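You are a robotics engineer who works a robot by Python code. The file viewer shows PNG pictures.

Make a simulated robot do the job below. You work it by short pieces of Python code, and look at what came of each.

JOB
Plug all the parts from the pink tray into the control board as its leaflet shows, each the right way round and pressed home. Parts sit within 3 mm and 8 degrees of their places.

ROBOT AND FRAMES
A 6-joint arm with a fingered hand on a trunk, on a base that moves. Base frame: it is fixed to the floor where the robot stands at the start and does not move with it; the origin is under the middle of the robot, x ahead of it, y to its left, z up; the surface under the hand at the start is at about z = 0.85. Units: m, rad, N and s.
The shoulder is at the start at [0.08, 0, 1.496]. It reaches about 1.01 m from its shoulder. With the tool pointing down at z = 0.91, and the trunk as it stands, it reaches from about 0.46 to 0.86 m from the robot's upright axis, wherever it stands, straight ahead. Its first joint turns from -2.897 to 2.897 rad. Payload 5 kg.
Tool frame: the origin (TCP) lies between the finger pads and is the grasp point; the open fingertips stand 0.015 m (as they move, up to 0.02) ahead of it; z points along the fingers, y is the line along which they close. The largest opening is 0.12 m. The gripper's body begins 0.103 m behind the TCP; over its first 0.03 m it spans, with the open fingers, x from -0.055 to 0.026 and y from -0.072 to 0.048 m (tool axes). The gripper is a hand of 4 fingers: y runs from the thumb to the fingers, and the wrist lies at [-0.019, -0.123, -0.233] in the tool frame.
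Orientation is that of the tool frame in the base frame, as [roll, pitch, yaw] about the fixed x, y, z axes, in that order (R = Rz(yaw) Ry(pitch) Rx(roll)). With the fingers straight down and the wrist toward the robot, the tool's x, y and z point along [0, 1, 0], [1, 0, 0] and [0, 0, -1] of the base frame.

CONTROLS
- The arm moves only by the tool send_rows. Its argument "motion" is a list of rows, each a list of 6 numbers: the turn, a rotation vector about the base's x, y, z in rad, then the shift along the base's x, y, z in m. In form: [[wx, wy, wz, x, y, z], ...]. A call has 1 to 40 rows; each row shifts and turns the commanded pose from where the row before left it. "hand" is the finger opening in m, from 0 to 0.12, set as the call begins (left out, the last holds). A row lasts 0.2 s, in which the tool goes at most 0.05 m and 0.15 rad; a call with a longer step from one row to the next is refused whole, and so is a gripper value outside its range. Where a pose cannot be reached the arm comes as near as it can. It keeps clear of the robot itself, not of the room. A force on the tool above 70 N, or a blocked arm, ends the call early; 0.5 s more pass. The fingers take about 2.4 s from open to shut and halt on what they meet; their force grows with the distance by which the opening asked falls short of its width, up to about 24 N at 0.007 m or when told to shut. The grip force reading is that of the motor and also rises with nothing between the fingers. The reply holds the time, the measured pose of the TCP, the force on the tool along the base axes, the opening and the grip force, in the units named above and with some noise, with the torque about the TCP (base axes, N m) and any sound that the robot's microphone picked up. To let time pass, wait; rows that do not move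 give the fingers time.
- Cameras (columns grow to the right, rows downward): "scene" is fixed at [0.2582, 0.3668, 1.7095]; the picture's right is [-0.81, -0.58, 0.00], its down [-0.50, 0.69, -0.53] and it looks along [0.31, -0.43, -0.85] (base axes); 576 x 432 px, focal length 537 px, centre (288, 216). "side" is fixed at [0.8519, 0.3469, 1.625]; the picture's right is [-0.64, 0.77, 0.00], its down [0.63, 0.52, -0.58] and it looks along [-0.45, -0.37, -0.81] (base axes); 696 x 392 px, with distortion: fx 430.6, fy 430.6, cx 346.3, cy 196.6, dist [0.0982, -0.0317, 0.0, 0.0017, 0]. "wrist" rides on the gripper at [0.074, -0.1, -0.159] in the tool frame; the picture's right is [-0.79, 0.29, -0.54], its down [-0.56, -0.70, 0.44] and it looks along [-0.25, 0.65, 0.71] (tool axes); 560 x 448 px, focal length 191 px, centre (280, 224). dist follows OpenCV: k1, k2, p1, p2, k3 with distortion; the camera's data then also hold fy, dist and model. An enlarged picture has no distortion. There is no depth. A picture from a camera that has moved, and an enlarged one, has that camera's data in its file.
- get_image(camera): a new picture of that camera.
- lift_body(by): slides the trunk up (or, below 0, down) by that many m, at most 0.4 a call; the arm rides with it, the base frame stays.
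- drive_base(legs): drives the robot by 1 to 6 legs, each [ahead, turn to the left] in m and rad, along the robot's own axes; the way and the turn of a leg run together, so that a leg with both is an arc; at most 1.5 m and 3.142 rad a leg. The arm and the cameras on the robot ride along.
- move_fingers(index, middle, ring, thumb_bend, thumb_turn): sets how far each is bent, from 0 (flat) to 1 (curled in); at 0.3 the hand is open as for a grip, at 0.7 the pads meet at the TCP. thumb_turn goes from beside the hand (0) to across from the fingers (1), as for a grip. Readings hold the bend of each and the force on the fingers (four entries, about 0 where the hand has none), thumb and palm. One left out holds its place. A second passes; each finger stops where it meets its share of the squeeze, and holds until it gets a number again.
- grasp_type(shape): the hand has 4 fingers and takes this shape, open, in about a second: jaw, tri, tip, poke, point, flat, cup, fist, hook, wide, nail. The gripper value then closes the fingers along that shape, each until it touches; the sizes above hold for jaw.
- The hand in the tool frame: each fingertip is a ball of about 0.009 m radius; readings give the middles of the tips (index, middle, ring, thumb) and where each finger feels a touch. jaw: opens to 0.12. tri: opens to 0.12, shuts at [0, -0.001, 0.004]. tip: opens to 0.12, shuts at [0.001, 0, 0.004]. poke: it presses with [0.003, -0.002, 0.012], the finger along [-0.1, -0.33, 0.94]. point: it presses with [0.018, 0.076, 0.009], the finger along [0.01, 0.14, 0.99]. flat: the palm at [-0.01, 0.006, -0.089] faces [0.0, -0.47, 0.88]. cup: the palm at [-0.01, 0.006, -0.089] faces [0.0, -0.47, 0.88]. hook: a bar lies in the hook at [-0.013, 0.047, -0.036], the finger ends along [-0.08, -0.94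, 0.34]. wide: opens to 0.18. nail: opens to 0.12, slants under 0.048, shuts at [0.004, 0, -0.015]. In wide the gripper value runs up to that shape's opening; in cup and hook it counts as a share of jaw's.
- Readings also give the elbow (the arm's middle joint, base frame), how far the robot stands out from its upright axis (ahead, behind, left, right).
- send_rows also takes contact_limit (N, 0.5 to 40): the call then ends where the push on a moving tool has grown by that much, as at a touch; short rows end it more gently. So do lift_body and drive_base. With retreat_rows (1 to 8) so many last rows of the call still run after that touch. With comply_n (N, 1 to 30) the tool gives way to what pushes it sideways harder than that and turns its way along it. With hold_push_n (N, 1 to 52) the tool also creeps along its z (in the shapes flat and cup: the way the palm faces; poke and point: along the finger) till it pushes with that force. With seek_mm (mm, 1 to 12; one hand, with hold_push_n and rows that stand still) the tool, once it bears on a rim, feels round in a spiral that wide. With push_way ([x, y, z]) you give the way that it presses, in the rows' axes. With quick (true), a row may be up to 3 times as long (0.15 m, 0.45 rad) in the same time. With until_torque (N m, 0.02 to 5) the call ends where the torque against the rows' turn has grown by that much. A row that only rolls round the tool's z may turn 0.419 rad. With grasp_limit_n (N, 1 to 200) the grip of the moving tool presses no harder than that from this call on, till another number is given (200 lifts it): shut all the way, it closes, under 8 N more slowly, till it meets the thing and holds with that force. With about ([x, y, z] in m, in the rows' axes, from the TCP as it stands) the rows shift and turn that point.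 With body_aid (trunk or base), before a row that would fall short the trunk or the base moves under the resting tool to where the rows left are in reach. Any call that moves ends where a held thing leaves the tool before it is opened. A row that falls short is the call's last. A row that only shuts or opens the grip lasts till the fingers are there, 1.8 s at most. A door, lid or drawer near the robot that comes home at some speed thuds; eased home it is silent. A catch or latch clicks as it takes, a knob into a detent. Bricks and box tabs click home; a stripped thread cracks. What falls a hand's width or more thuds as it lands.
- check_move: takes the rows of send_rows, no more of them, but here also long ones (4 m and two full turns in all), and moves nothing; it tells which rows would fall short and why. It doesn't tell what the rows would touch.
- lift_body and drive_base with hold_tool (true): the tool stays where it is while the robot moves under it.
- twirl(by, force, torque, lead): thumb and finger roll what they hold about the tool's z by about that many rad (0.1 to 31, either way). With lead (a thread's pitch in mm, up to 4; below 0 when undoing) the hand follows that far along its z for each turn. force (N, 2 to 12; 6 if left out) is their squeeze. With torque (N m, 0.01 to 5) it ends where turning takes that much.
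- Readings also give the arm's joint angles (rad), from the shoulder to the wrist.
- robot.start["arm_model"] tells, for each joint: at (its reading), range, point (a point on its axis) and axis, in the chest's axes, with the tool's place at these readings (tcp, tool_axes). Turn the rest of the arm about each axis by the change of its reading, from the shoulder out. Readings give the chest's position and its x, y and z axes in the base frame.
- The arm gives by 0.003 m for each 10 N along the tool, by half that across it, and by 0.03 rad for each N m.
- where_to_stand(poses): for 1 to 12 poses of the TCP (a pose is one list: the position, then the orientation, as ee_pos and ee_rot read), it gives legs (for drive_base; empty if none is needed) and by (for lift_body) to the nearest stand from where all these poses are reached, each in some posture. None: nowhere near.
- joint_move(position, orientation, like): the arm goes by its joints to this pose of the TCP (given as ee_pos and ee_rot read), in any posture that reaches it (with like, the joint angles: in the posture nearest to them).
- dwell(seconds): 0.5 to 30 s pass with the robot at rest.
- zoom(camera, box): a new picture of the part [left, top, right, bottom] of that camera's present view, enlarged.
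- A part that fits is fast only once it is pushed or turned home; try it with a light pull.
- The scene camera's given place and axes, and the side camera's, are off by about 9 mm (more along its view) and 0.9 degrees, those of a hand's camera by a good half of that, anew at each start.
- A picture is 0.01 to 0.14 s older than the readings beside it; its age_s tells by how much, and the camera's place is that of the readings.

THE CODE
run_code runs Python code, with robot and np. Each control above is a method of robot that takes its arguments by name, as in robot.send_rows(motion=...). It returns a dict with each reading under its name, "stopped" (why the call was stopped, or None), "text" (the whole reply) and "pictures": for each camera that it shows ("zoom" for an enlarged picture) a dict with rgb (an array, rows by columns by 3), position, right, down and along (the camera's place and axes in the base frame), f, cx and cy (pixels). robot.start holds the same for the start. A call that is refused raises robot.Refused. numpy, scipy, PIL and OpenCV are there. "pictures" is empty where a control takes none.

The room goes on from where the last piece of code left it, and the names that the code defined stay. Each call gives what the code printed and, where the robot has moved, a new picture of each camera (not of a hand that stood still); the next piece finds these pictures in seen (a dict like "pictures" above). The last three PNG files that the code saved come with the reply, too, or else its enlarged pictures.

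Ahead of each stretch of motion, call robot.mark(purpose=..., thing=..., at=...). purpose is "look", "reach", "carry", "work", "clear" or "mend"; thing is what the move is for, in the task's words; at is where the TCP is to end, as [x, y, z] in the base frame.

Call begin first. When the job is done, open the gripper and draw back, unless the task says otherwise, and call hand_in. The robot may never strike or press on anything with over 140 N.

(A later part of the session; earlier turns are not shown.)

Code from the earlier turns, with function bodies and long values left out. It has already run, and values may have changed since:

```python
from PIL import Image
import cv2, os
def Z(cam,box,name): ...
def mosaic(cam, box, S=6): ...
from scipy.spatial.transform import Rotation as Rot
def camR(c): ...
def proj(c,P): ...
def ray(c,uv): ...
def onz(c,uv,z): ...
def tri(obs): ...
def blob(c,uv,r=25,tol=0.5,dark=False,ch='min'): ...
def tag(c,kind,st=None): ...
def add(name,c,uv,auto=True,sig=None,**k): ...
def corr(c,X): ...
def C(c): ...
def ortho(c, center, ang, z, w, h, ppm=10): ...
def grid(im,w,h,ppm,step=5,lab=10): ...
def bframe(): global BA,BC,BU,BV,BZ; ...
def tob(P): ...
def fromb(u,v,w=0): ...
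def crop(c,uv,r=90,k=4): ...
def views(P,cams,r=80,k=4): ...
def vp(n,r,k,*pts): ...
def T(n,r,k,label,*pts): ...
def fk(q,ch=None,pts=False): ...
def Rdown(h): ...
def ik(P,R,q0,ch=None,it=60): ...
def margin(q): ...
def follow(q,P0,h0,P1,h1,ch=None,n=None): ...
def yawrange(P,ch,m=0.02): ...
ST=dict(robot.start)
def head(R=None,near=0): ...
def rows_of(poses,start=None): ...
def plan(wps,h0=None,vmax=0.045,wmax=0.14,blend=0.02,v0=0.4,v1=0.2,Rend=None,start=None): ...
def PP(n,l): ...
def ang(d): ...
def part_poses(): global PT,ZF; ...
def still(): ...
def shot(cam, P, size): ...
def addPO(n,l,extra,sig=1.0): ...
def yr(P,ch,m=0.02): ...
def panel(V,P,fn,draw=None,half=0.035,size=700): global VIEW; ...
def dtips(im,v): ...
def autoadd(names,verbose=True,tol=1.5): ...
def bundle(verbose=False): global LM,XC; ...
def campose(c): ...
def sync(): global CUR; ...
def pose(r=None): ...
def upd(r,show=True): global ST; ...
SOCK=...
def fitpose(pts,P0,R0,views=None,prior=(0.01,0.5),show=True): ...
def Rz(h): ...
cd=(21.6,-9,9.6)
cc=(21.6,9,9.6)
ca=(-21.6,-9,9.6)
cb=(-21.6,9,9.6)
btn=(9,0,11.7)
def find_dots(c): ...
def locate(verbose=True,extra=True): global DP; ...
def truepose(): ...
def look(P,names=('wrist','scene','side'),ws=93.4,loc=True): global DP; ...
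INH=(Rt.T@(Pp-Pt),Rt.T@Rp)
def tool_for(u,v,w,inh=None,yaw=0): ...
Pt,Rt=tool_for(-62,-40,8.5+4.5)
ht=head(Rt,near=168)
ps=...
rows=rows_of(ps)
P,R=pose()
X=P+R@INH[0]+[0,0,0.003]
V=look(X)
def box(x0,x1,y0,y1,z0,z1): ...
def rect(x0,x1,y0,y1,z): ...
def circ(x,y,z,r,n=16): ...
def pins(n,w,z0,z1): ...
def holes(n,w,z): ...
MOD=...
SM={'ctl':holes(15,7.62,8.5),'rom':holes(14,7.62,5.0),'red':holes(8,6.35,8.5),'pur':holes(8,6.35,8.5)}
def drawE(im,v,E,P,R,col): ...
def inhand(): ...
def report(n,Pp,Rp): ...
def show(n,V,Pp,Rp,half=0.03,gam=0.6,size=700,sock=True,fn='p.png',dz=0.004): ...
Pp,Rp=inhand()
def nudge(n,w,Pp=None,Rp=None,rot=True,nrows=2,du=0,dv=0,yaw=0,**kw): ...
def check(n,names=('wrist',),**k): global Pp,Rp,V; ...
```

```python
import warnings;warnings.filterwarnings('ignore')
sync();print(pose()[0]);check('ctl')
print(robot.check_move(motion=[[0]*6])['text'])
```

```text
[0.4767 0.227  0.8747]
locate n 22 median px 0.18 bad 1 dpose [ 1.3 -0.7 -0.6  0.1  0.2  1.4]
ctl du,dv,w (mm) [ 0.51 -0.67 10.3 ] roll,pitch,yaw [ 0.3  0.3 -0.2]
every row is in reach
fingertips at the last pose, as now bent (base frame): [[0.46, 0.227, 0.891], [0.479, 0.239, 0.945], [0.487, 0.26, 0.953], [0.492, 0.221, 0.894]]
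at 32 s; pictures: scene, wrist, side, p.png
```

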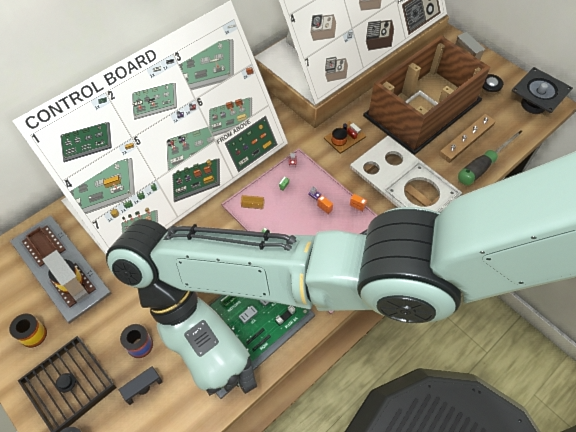

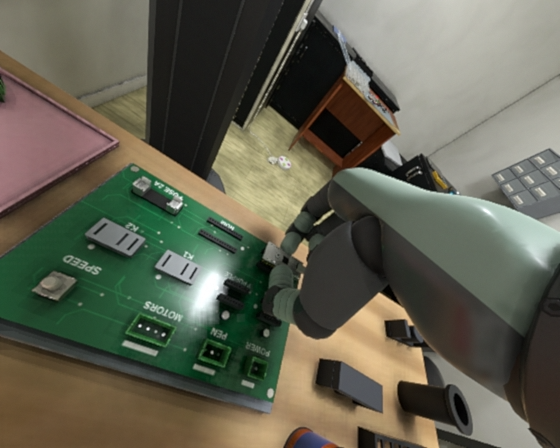

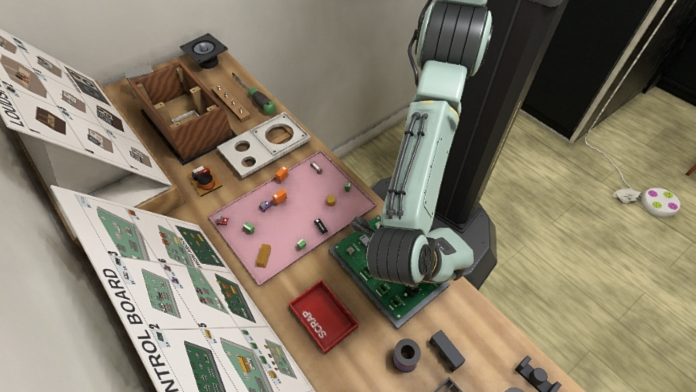

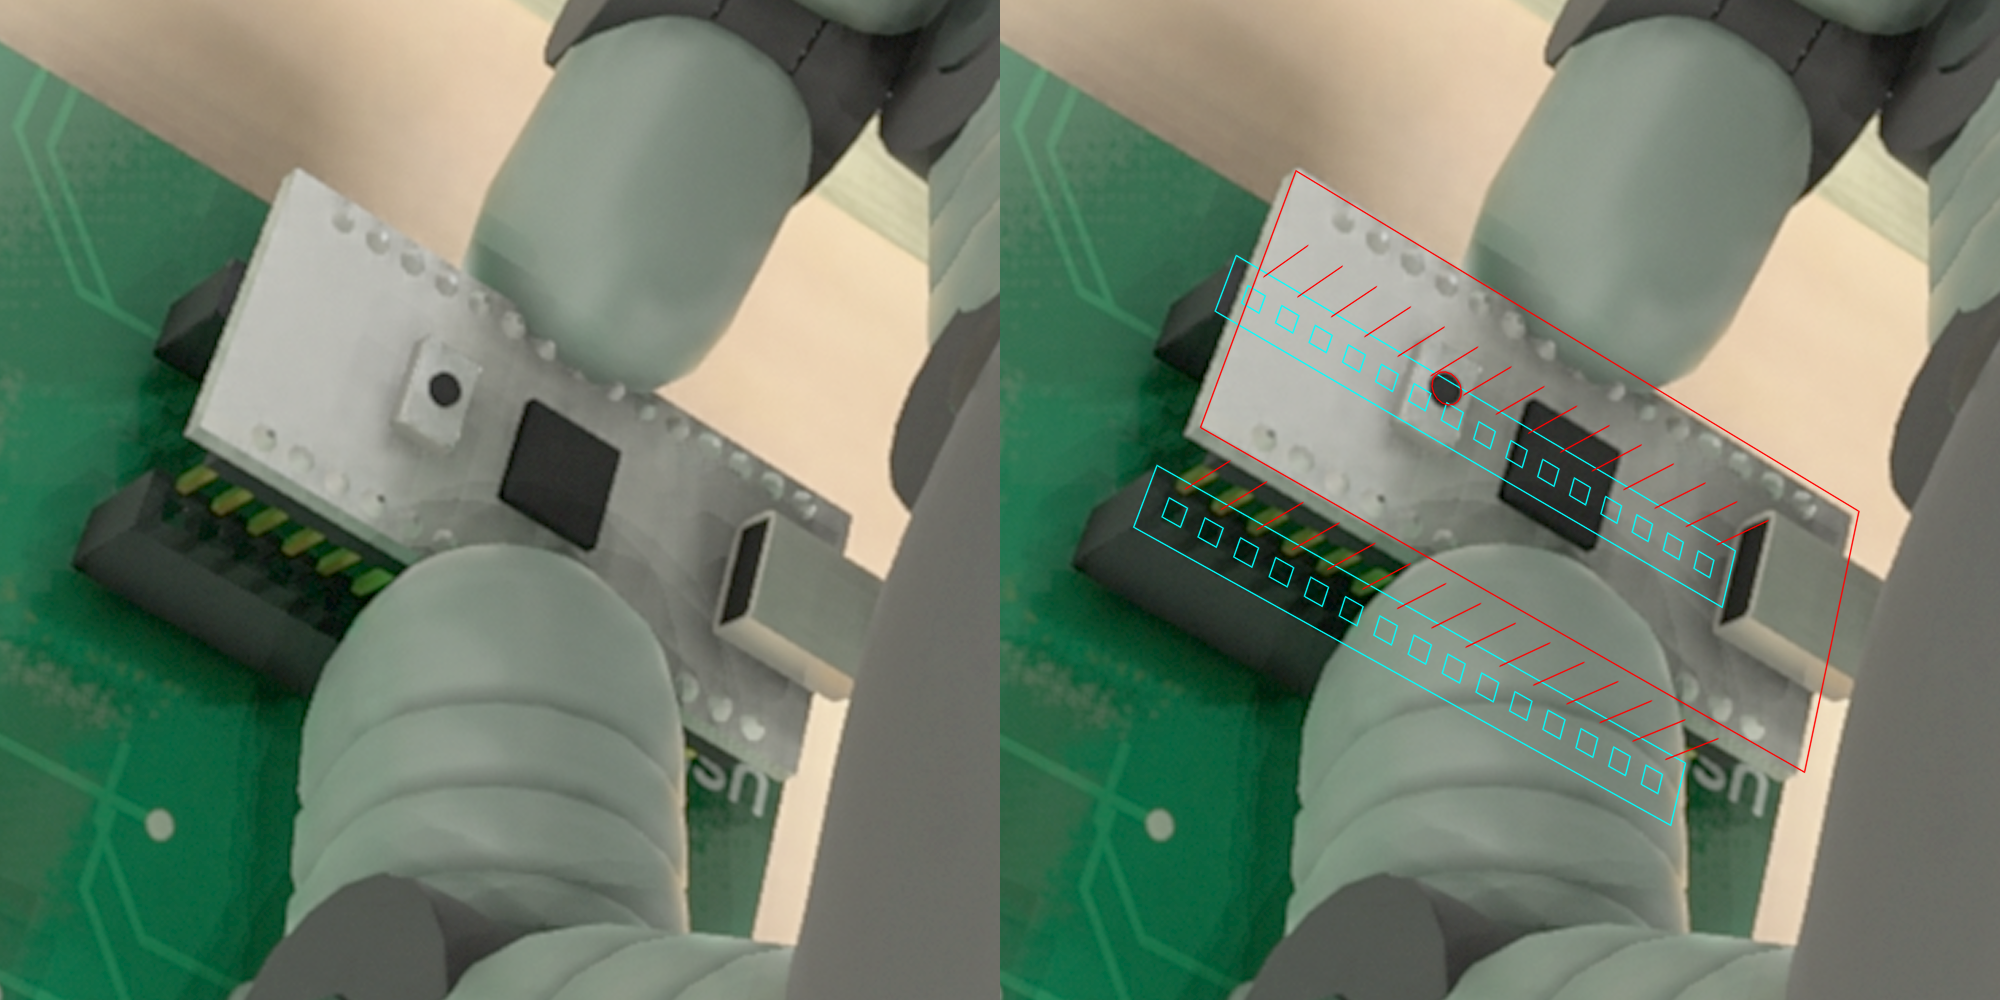

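```python
def bd(du,dv,dw): return [0,0,0]+((du*BU+dv*BV+np.array([0,0,dw]))/1000).tolist()
INH=(INH[0]+INH[1]@np.array([0.0003,0,0]),INH[1])
r=upd(robot.send_rows(motion=[bd(-0.6,0.5,-0.3),bd(0,0,-0.8),bd(0,0,-1),bd(0,0,-1),bd(0,0,-1)],contact_limit=3));check('ctl')
```

```text
t 34.4 P [0.4772 0.228  0.8729] ee-P [-1.6  0.1  1.1] head 165.71 tilt [ 0.92 -0.61] F [-0.3, 0.7, 1.6] M [0.01, 0.0, 0.0] open 0.0134 grip 6.4 ff [5.1, 0.1, 0.1, 0.0, 5.1, 0.0] stopped stopped in row 5: the force on the tool changed by as much as was asked; the commanded pose now lies on the row's line, as far along as the tool got ['touch: [[0.0054, 0.0072, -0.0148], -, -, [0.0025, -0.0119, -0.0162]]', "stopped in row 5: the force on the tool changed by as much as was asked; the commanded pose now lies on the row's line, as far along as the tool got"]
locate n 23 median px 0.21 bad 1 dpose [ 1.2 -1.2 -0.5  0.5  0.3  0.6]
ctl du,dv,w (mm) [-0.47 -0.09  7.8 ] roll,pitch,yaw [ 0.3  0.3 -0.2]
at 34 s; pictures: scene, wrist, side, p.png
```

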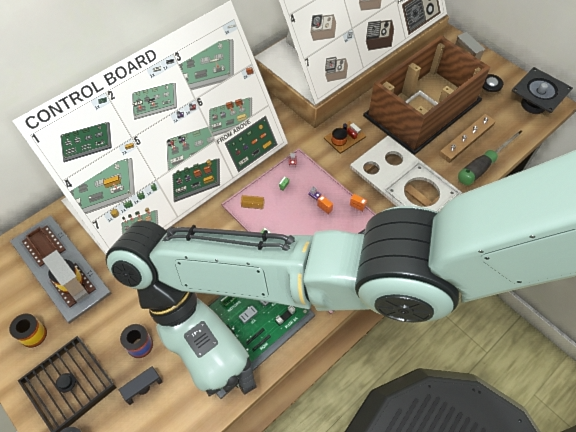

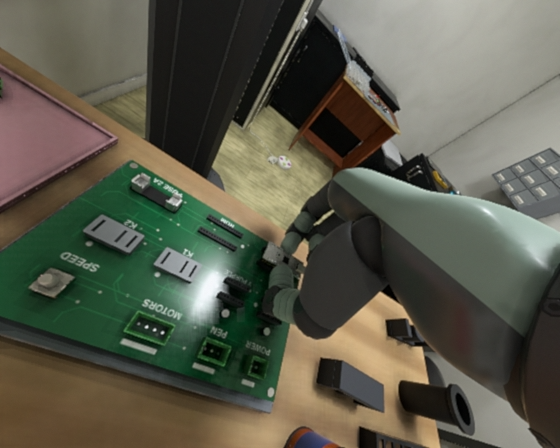

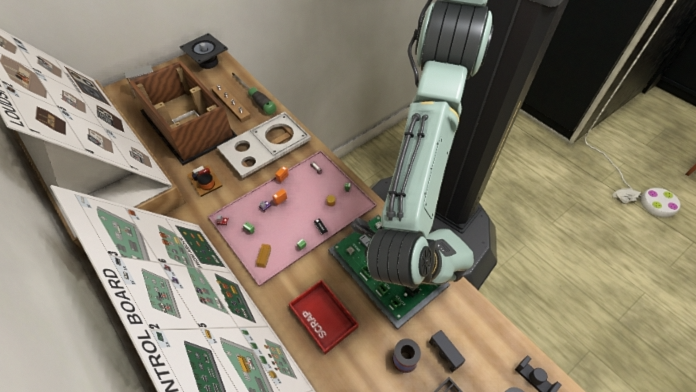

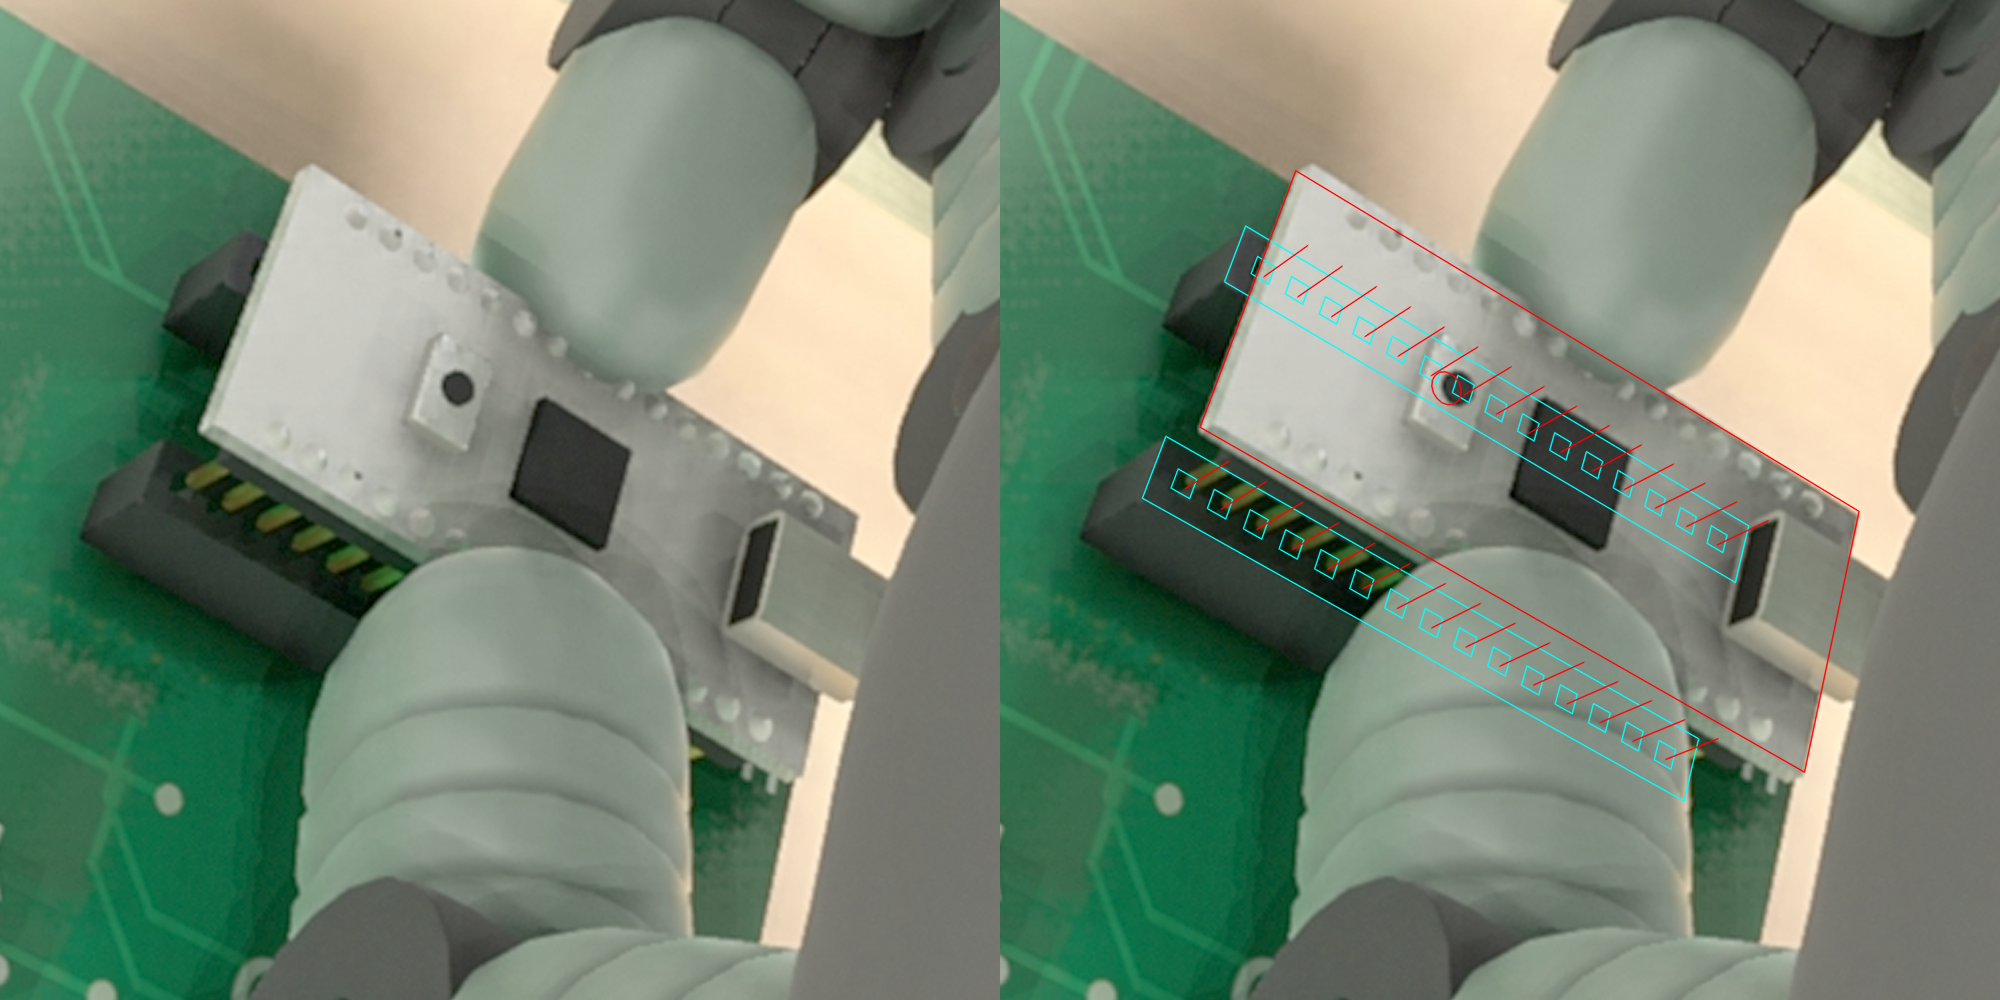

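```python
r=upd(robot.send_rows(motion=[bd(0.4,0,0),bd(0.3,0,0),bd(0,0,0),bd(0,0,0)],hold_push_n=2.5));check('ctl',half=0.025)
```

```text
t 35.4 P [0.4771 0.2278 0.8729] ee-P [-1.5  0.2  0.5] head 165.68 tilt [ 0.95 -0.49] F [0.8, 0.6, 3.0] M [-0.01, -0.01, 0.01] open 0.0139 grip 5.9 ff [5.8, 0.0, 0.1, 0.0, 5.2, 0.0] stopped None ['mean force: [-0.62, 1.1, 2.5]', 'touch: [[0.0048, 0.0077, -0.0152], -, -, [0.0029, -0.0099, -0.0161]]']
locate n 20 median px 0.18 bad 0 dpose [-0.5 -0.6  0.   0.3 -0.7  0.4]
ctl du,dv,w (mm) [ 0.69 -0.08  7.58] roll,pitch,yaw [ 0.3  0.3 -0.2]
at 35 s; pictures: scene, wrist, side, p.png
```

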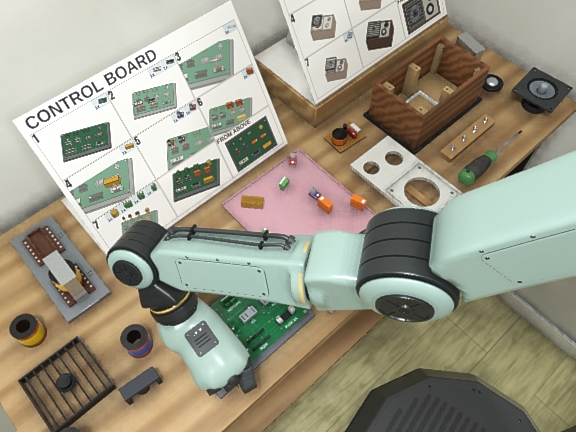

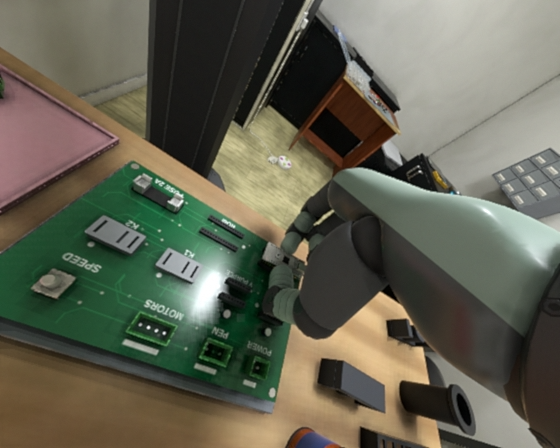

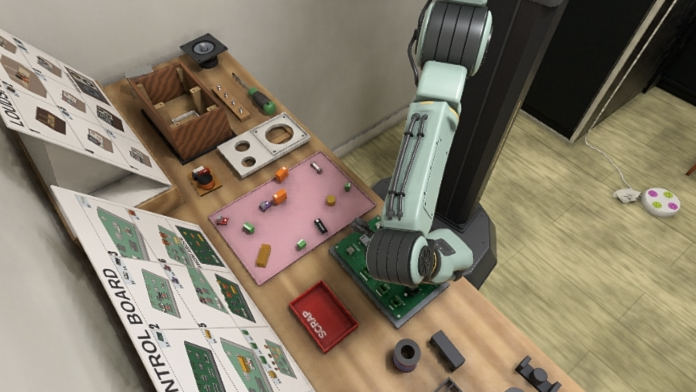

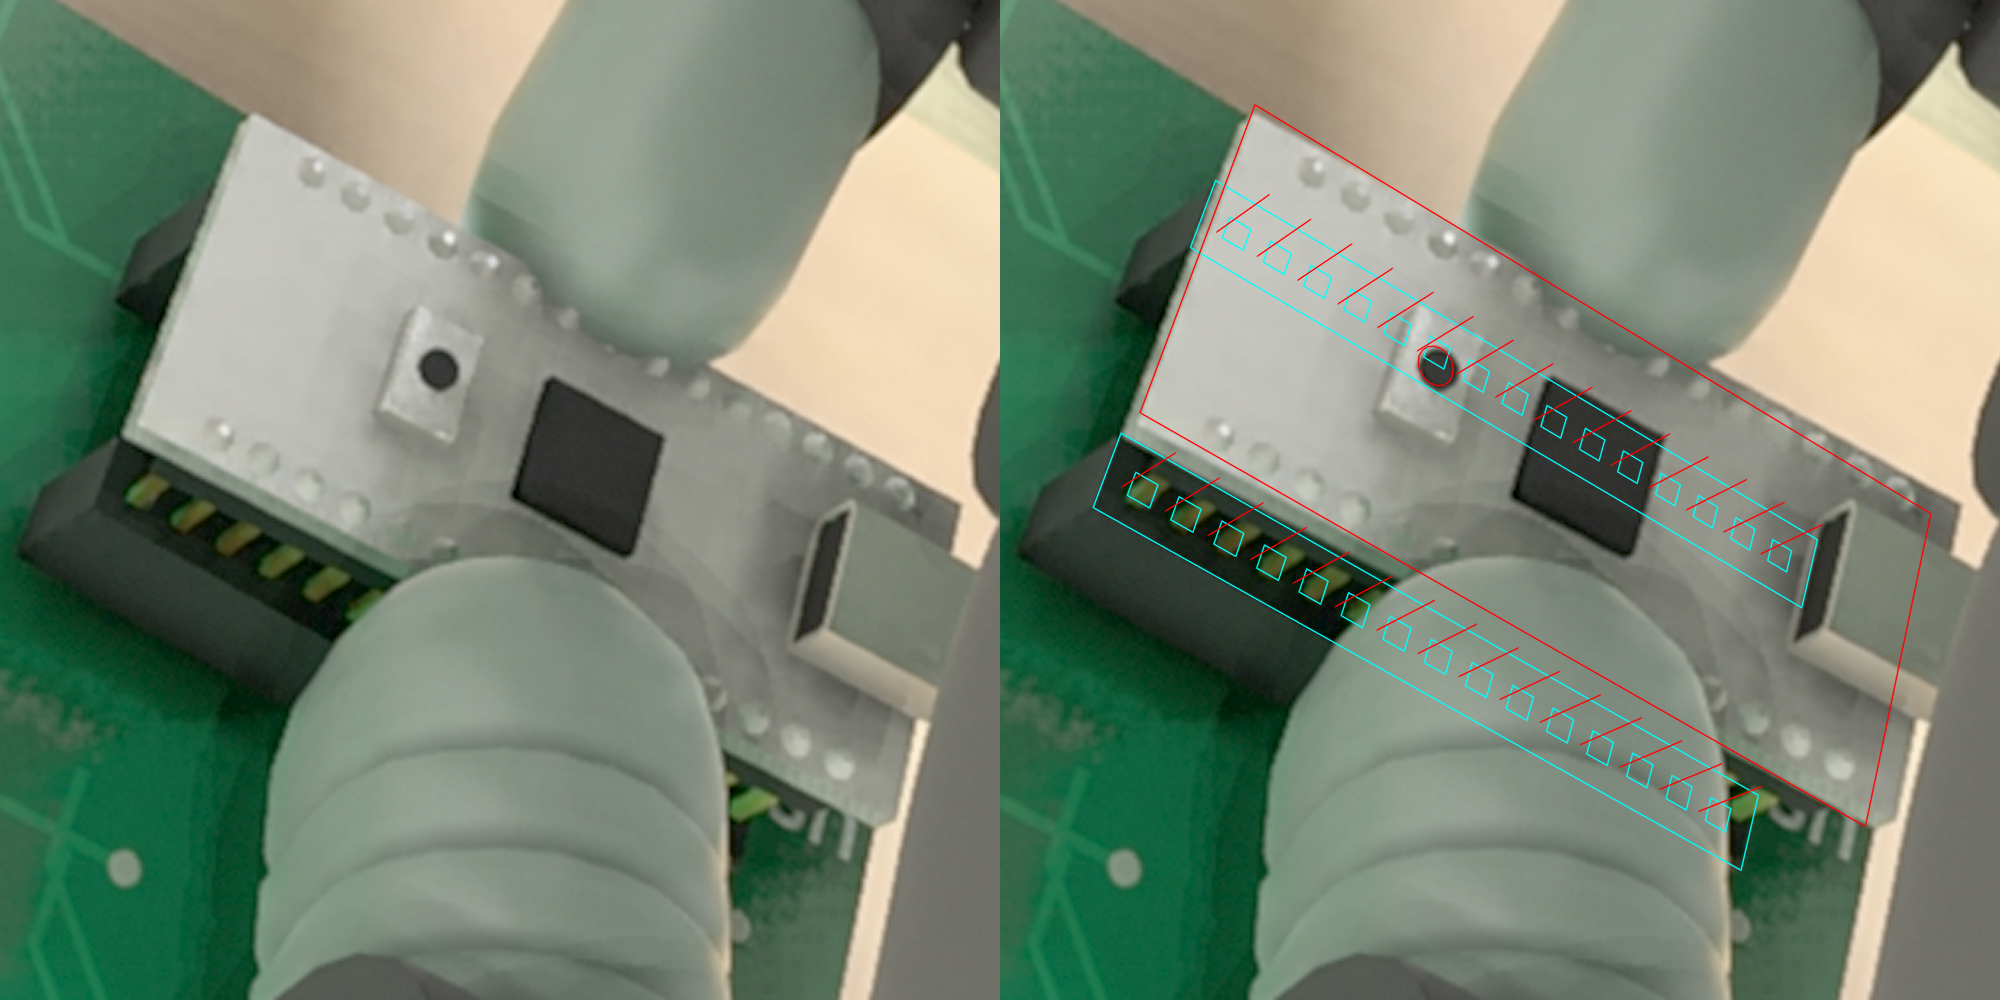

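```python
zs=9.9
Pp,Rp=fitpose([(cd,(252,114)),(cc,(135,424)),(btn,(438,370)),(cb,(895,818)),(ca,(961,503)),((17.78,-7.62,zs),(312,172)),((17.78,7.62,zs),(220,434)),((-17.78,7.62,zs),(839,766)),((-17.78,-7.62,zs),(900,492))],*inhand(),prior=(0.0005,0.1))
report('ctl',Pp,Rp)
for x in (-17.8,17.8):
    for y in (-7.6,7.6): print(x,y,(tob(Pp+Rp@np.array([x,y,0])/1000)-[-62+x,-40+y,8.5]).round(2))
show('ctl',V,Pp,Rp,size=1000,half=0.025)
```

```text
fit P [0.4776 0.2233 0.8797] rpy [  -0.5    4.2 -101.6] res [0, 1, 1, 1, 0, 0, -1, 3, 0, 1, 1, -1, -2, 1, 1, -5, -1, 0]
ctl du,dv,w (mm) [-0.15 -0.02  8.43] roll,pitch,yaw [-0.5  4.2 -0. ]
-17.8 -7.6 [-0.1  -0.02  1.29]
-17.8 7.6 [-0.1  -0.02  1.15]
17.8 -7.6 [-0.19 -0.03 -1.29]
17.8 7.6 [-0.2  -0.03 -1.43]
at 35 s; pictures: p.png
```

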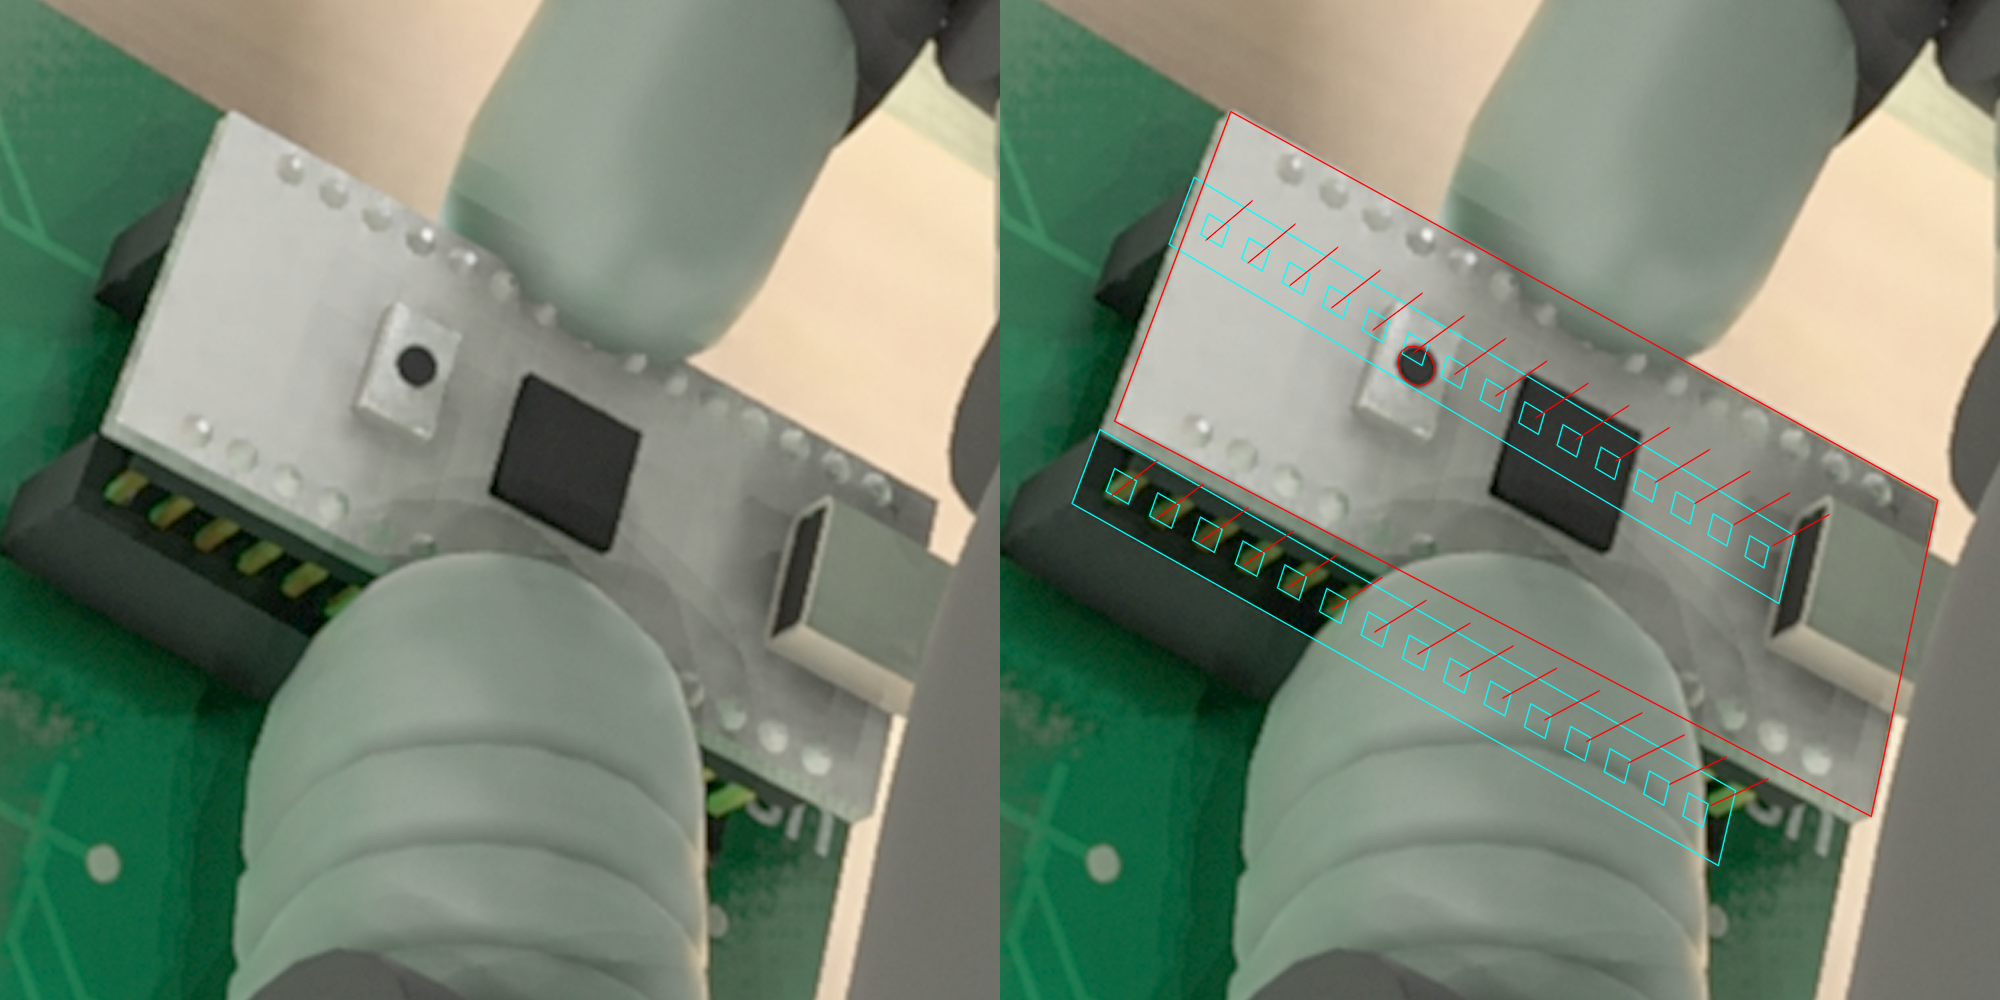

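```python
robot.mark(purpose='work',thing='controller',at=tool_for(-62,-40,3)[0].tolist())
r=upd(robot.send_rows(motion=[bd(-0.6,0,0),bd(0,0,-1),bd(0,0,-1.5),bd(0,0,-1.5),bd(0,0,-1.5),bd(0,0,-1.5)],contact_limit=9,hand=0.0,grasp_limit_n=12));check('ctl',half=0.025)
```

```text
t 37.0 P [0.4778 0.2288 0.8725] ee-P [-2.2 -0.6  1.9] head 165.64 tilt [ 1.03 -0.61] F [0.6, -0.4, 2.2] M [-0.01, 0.0, 0.01] open 0.0129 grip 12.1 ff [11.1, 0.0, 0.0, 0.1, 11.6, 0.0] stopped stopped in row 5: the force on the tool changed by as much as was asked; the commanded pose now lies on the row's line, as far along as the tool got ['touch: [[0.0038, 0.0065, -0.0135], -, -, [0.0022, -0.0111, -0.0159]]', "stopped in row 5: the force on the tool changed by as much as was asked; the commanded pose now lies on the row's line, as far along as the tool got"]
locate n 21 median px 0.24 bad 1 dpose [ 1.1  0.7  0.7 -0.3 -0.7  0.9]
ctl du,dv,w (mm) [-0.28 -0.17  7.69] roll,pitch,yaw [ 0.3  0.3 -0.2]
at 37 s; pictures: scene, wrist, side, p.png
```

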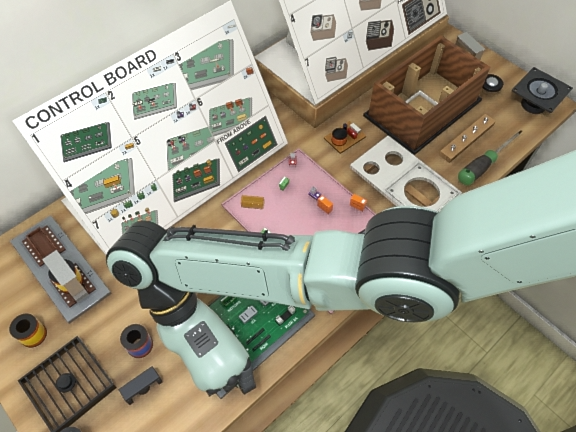

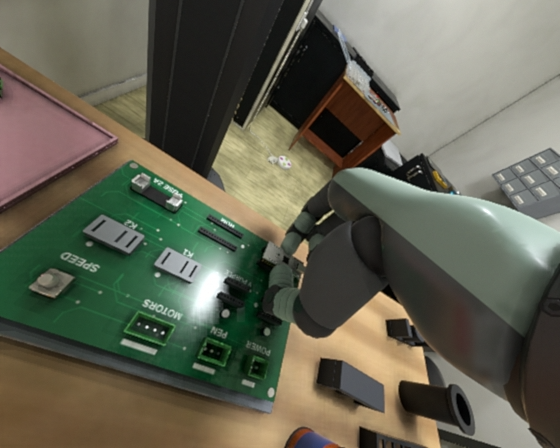

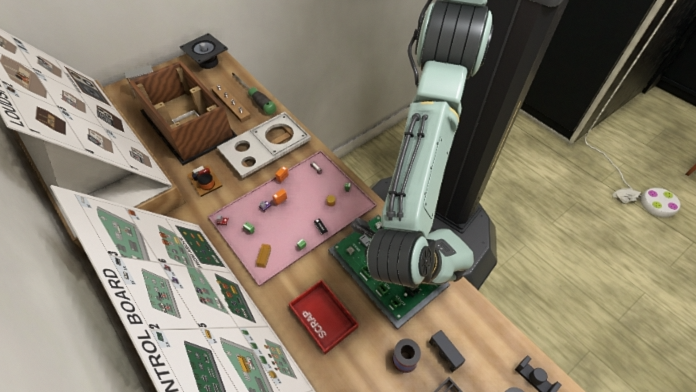

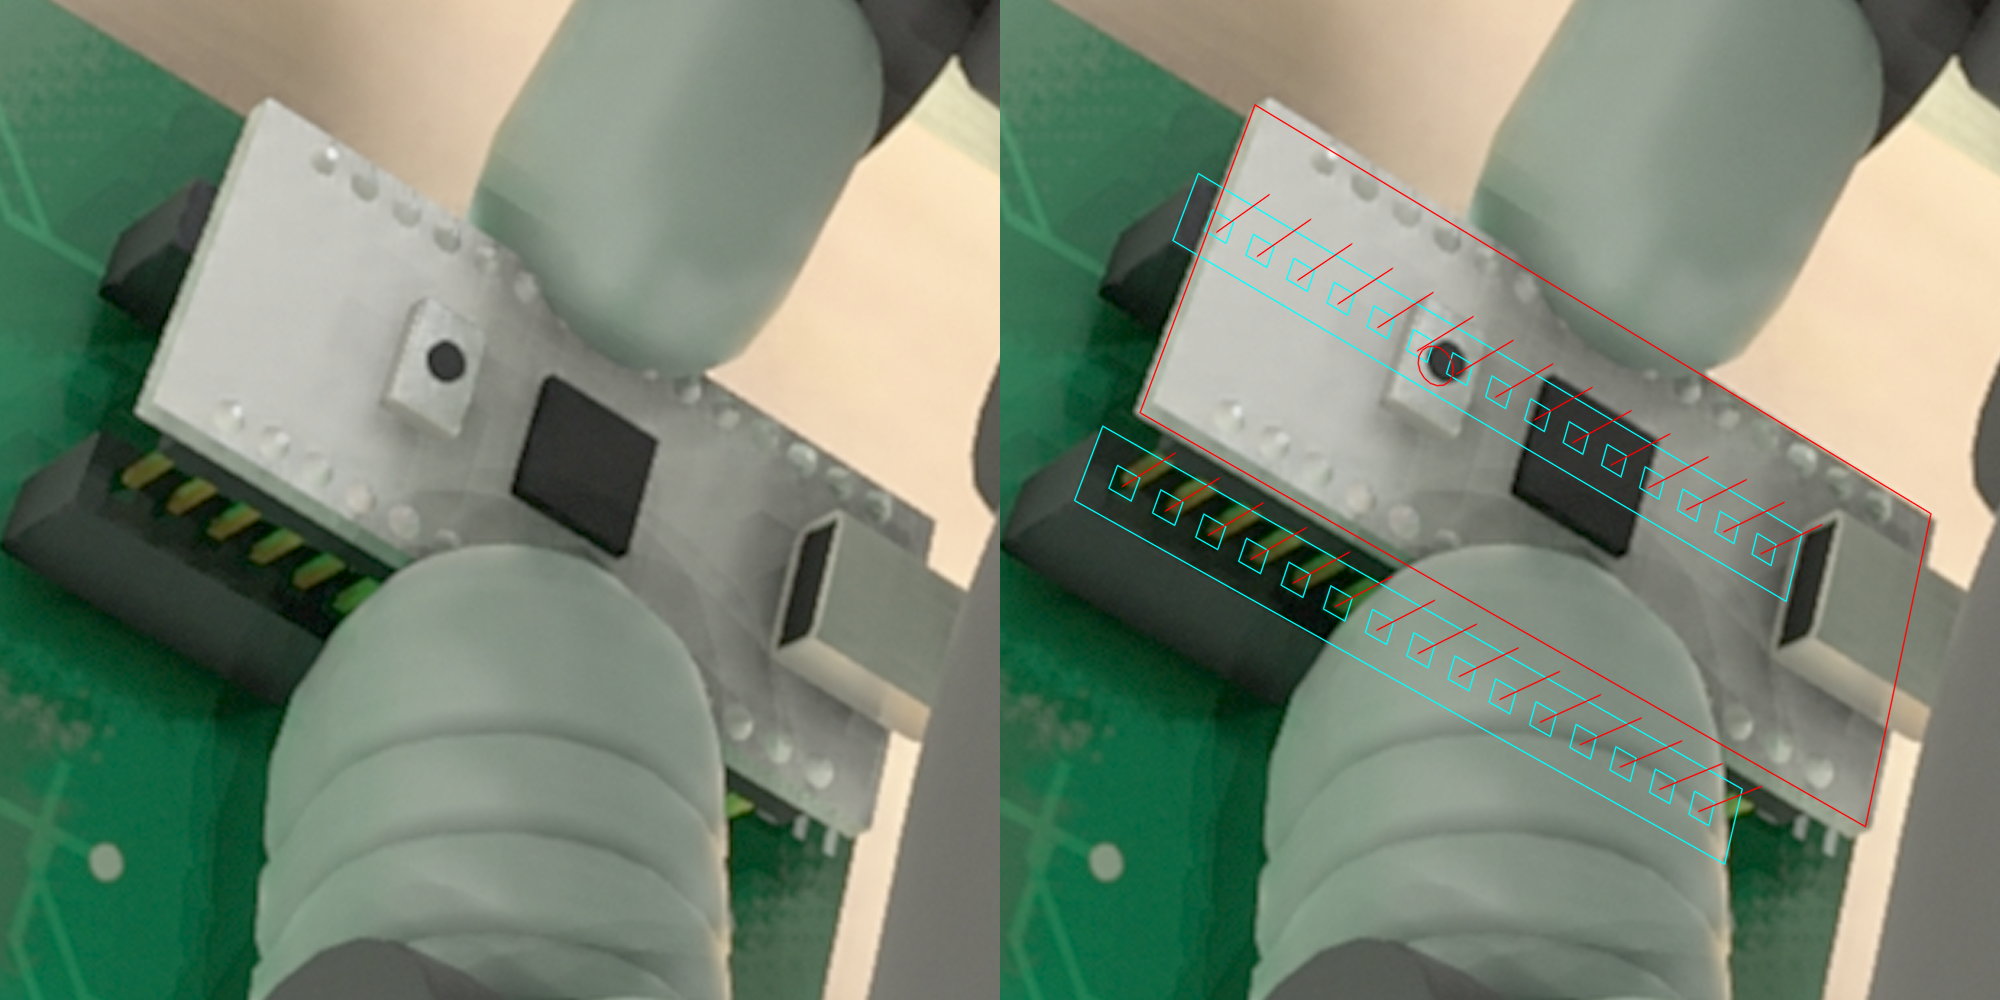

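```python
r=upd(robot.send_rows(motion=[bd(0.2,0.1,-1.5)]+[bd(0,0,-1.5)]*7,contact_limit=17,hand=0.0,grasp_limit_n=16));check('ctl',half=0.025)
```

```text
t 39.0 P [0.4759 0.2275 0.8724] ee-P [-0.5  0.7  1.5] head 165.72 tilt [ 0.83 -0.64] F [0.2, 0.3, 5.3] M [-0.05, 0.05, 0.01] open 0.013 grip 16.7 ff [19.3, 0.0, 0.1, 0.0, 16.0, 0.0] stopped stopped in row 7: the force on the tool changed by as much as was asked; the commanded pose now lies on the row's line, as far along as the tool got ['touch: [[0.0048, 0.0075, -0.0133], -, -, [0.0045, -0.0111, -0.0161]]', "stopped in row 7: the force on the tool changed by as much as was asked; the commanded pose now lies on the row's line, as far along as the tool got"]
locate n 21 median px 0.20 bad 0 dpose [ 1.1 -1.6 -0.8  1.4  0.6  0.5]
ctl du,dv,w (mm) [-0.23 -0.37  7.16] roll,pitch,yaw [ 0.3  0.3 -0.2]
at 39 s; pictures: scene, wrist, side, p.png
```

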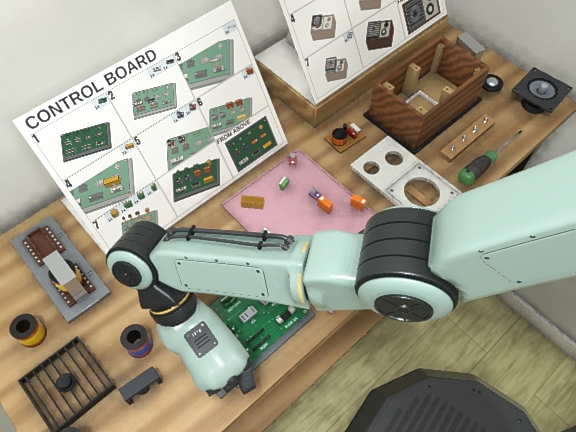

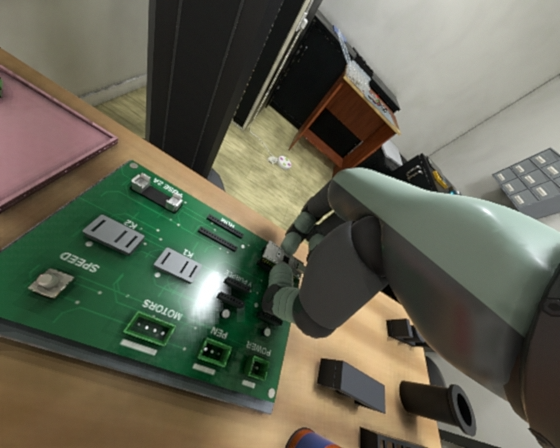

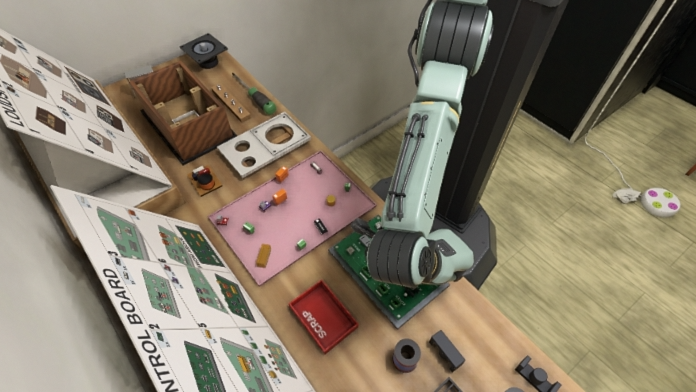

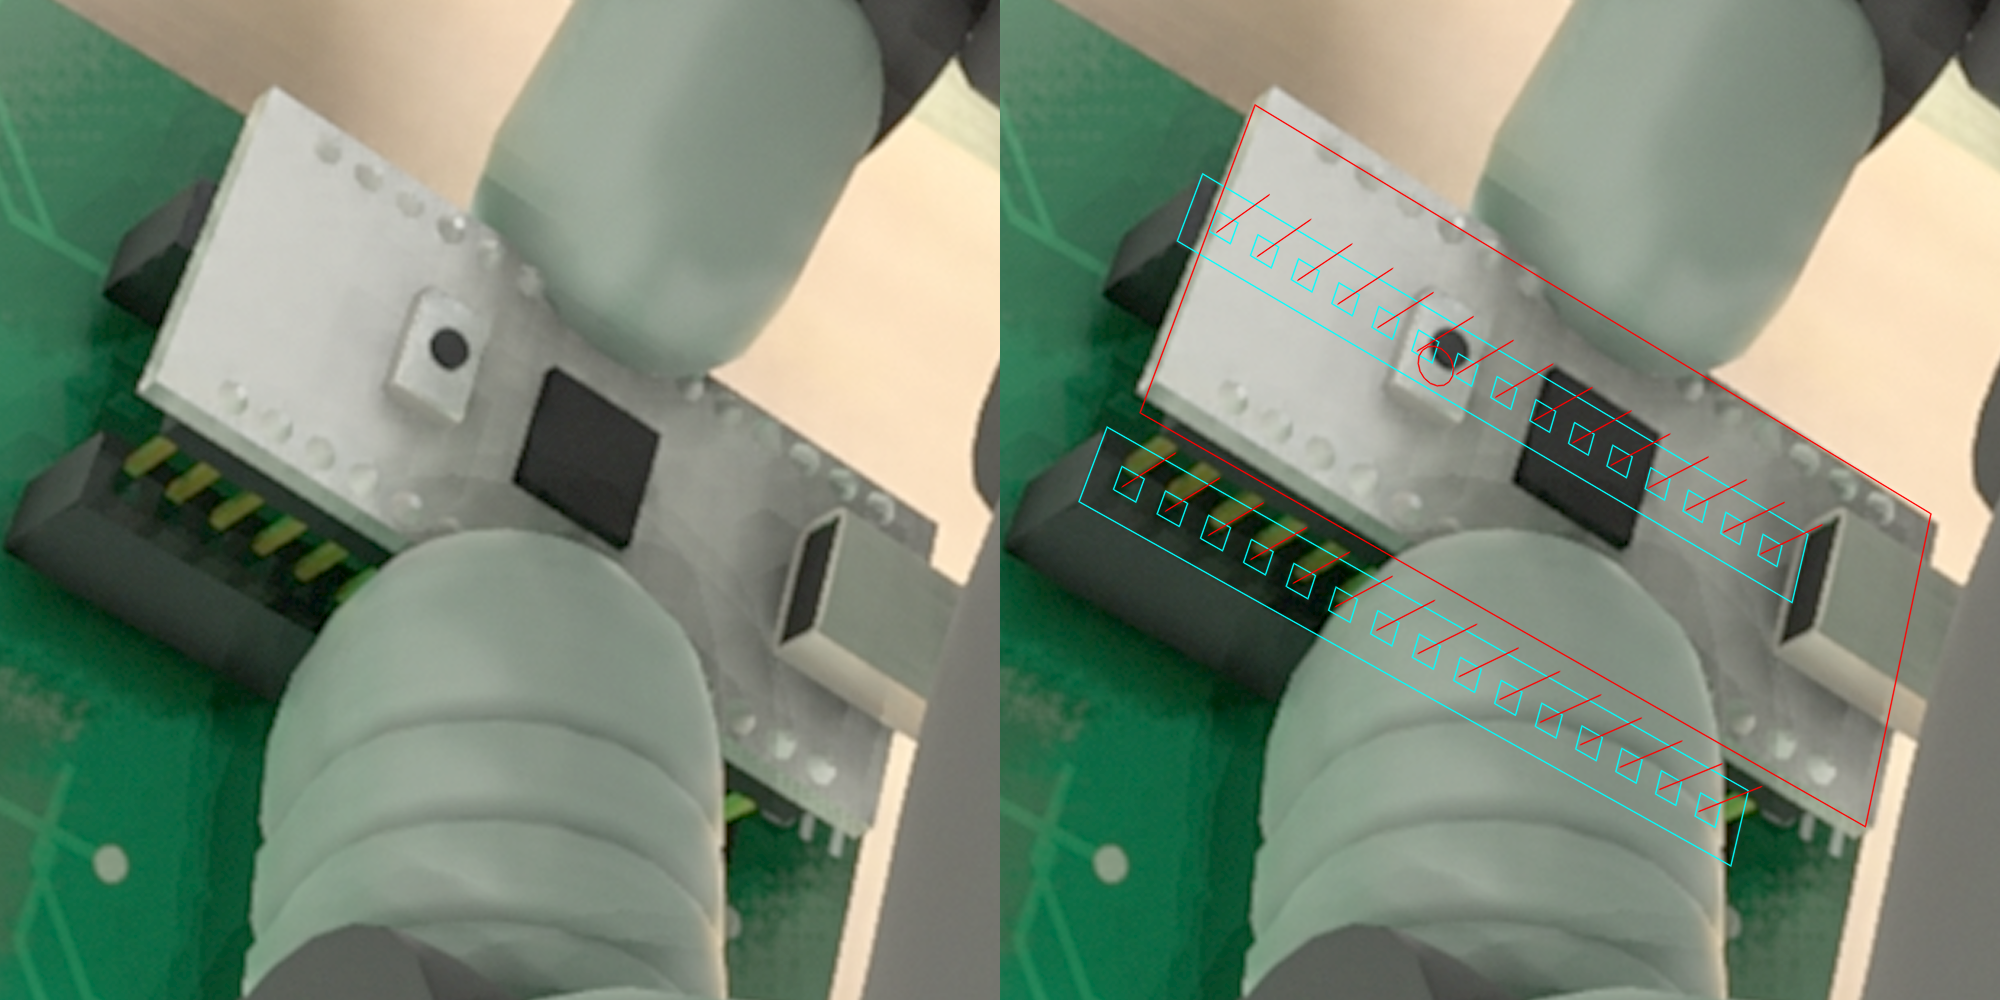

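```python
pts=[(cd,(275,87)),(cc,(150,383)),(btn,(449,348)),(cb,(874,824)),(ca,(938,524)),((17.78,-7.62,zs),(328,151)),((17.78,7.62,zs),(233,397)),((-17.78,7.62,zs),(822,772)),((-17.78,-7.62,zs),(880,509)),((17.78,7.62,0),(131,468)),((7.62,7.62,0),(303,574))]
for pr in (0.0005,0.005):
    Pp,Rp=fitpose(pts,inhand()[0]+[0,0,0.001],inhand()[1],prior=(pr,0.1))
    report('ctl',Pp,Rp)
    for x in (-17.8,17.8):
        for y in (-7.6,7.6): print(x,y,(tob(Pp+Rp@np.array([x,y,0])/1000)-[-62+x,-40+y,8.5]).round(2))
Pt,Rt=truepose()
for t in ([0.0048, 0.0075, -0.0133],[0.0045, -0.0111, -0.0161],ST['fingertips'][0],ST['fingertips'][3]): print(tob(Pt+Rt@t)-[-62,-40,0])
W=shot('wrist',fromb(-62,-15,8),130);W['ee']=pose();W['dpose']=DP
Image.fromarray(cv2.resize((255*(W['rgb']/255.)**0.55).astype(np.uint8),None,fx=2.5,fy=2.5,interpolation=cv2.INTER_CUBIC)).save('w.png')
```

```text
fit P [0.4775 0.2234 0.8793] rpy [   2.7    0.3 -104. ] res [-3, 2, 3, -1, -1, 2, -1, 5, 1, 1, 1, -2, 0, 1, 0, -6, 2, -1, 0, 1, -2, -2]
ctl du,dv,w (mm) [-0.24 -0.18  7.98] roll,pitch,yaw [ 2.7  0.3 -2.4]
-17.8 -7.6 [-0.54  0.58 -0.76]
-17.8 7.6 [ 0.1   0.55 -0.06]
17.8 -7.6 [-0.58 -0.91 -0.98]
17.8 7.6 [ 0.06 -0.94 -0.27]
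fit P [0.4775 0.2234 0.8793] rpy [   2.7    0.4 -104. ] res [-3, 2, 3, -1, -1, 2, -1, 5, 1, 1, 1, -2, 0, 1, 0, -6, 2, -1, 0, 1, -2, -2]
ctl du,dv,w (mm) [-0.25 -0.19  7.96] roll,pitch,yaw [ 2.7  0.4 -2.4]
-17.8 -7.6 [-0.56  0.57 -0.78]
-17.8 7.6 [ 0.09  0.54 -0.07]
17.8 -7.6 [-0.59 -0.93 -1.  ]
17.8 7.6 [ 0.06 -0.96 -0.29]
[-0.4789 -9.2441 14.7859]
[ 0.0975  9.2958 17.9211]
[  0.0197 -15.2195  17.183 ]
[-0.2977 15.7978 19.3347]
at 39 s; pictures: w.png
```

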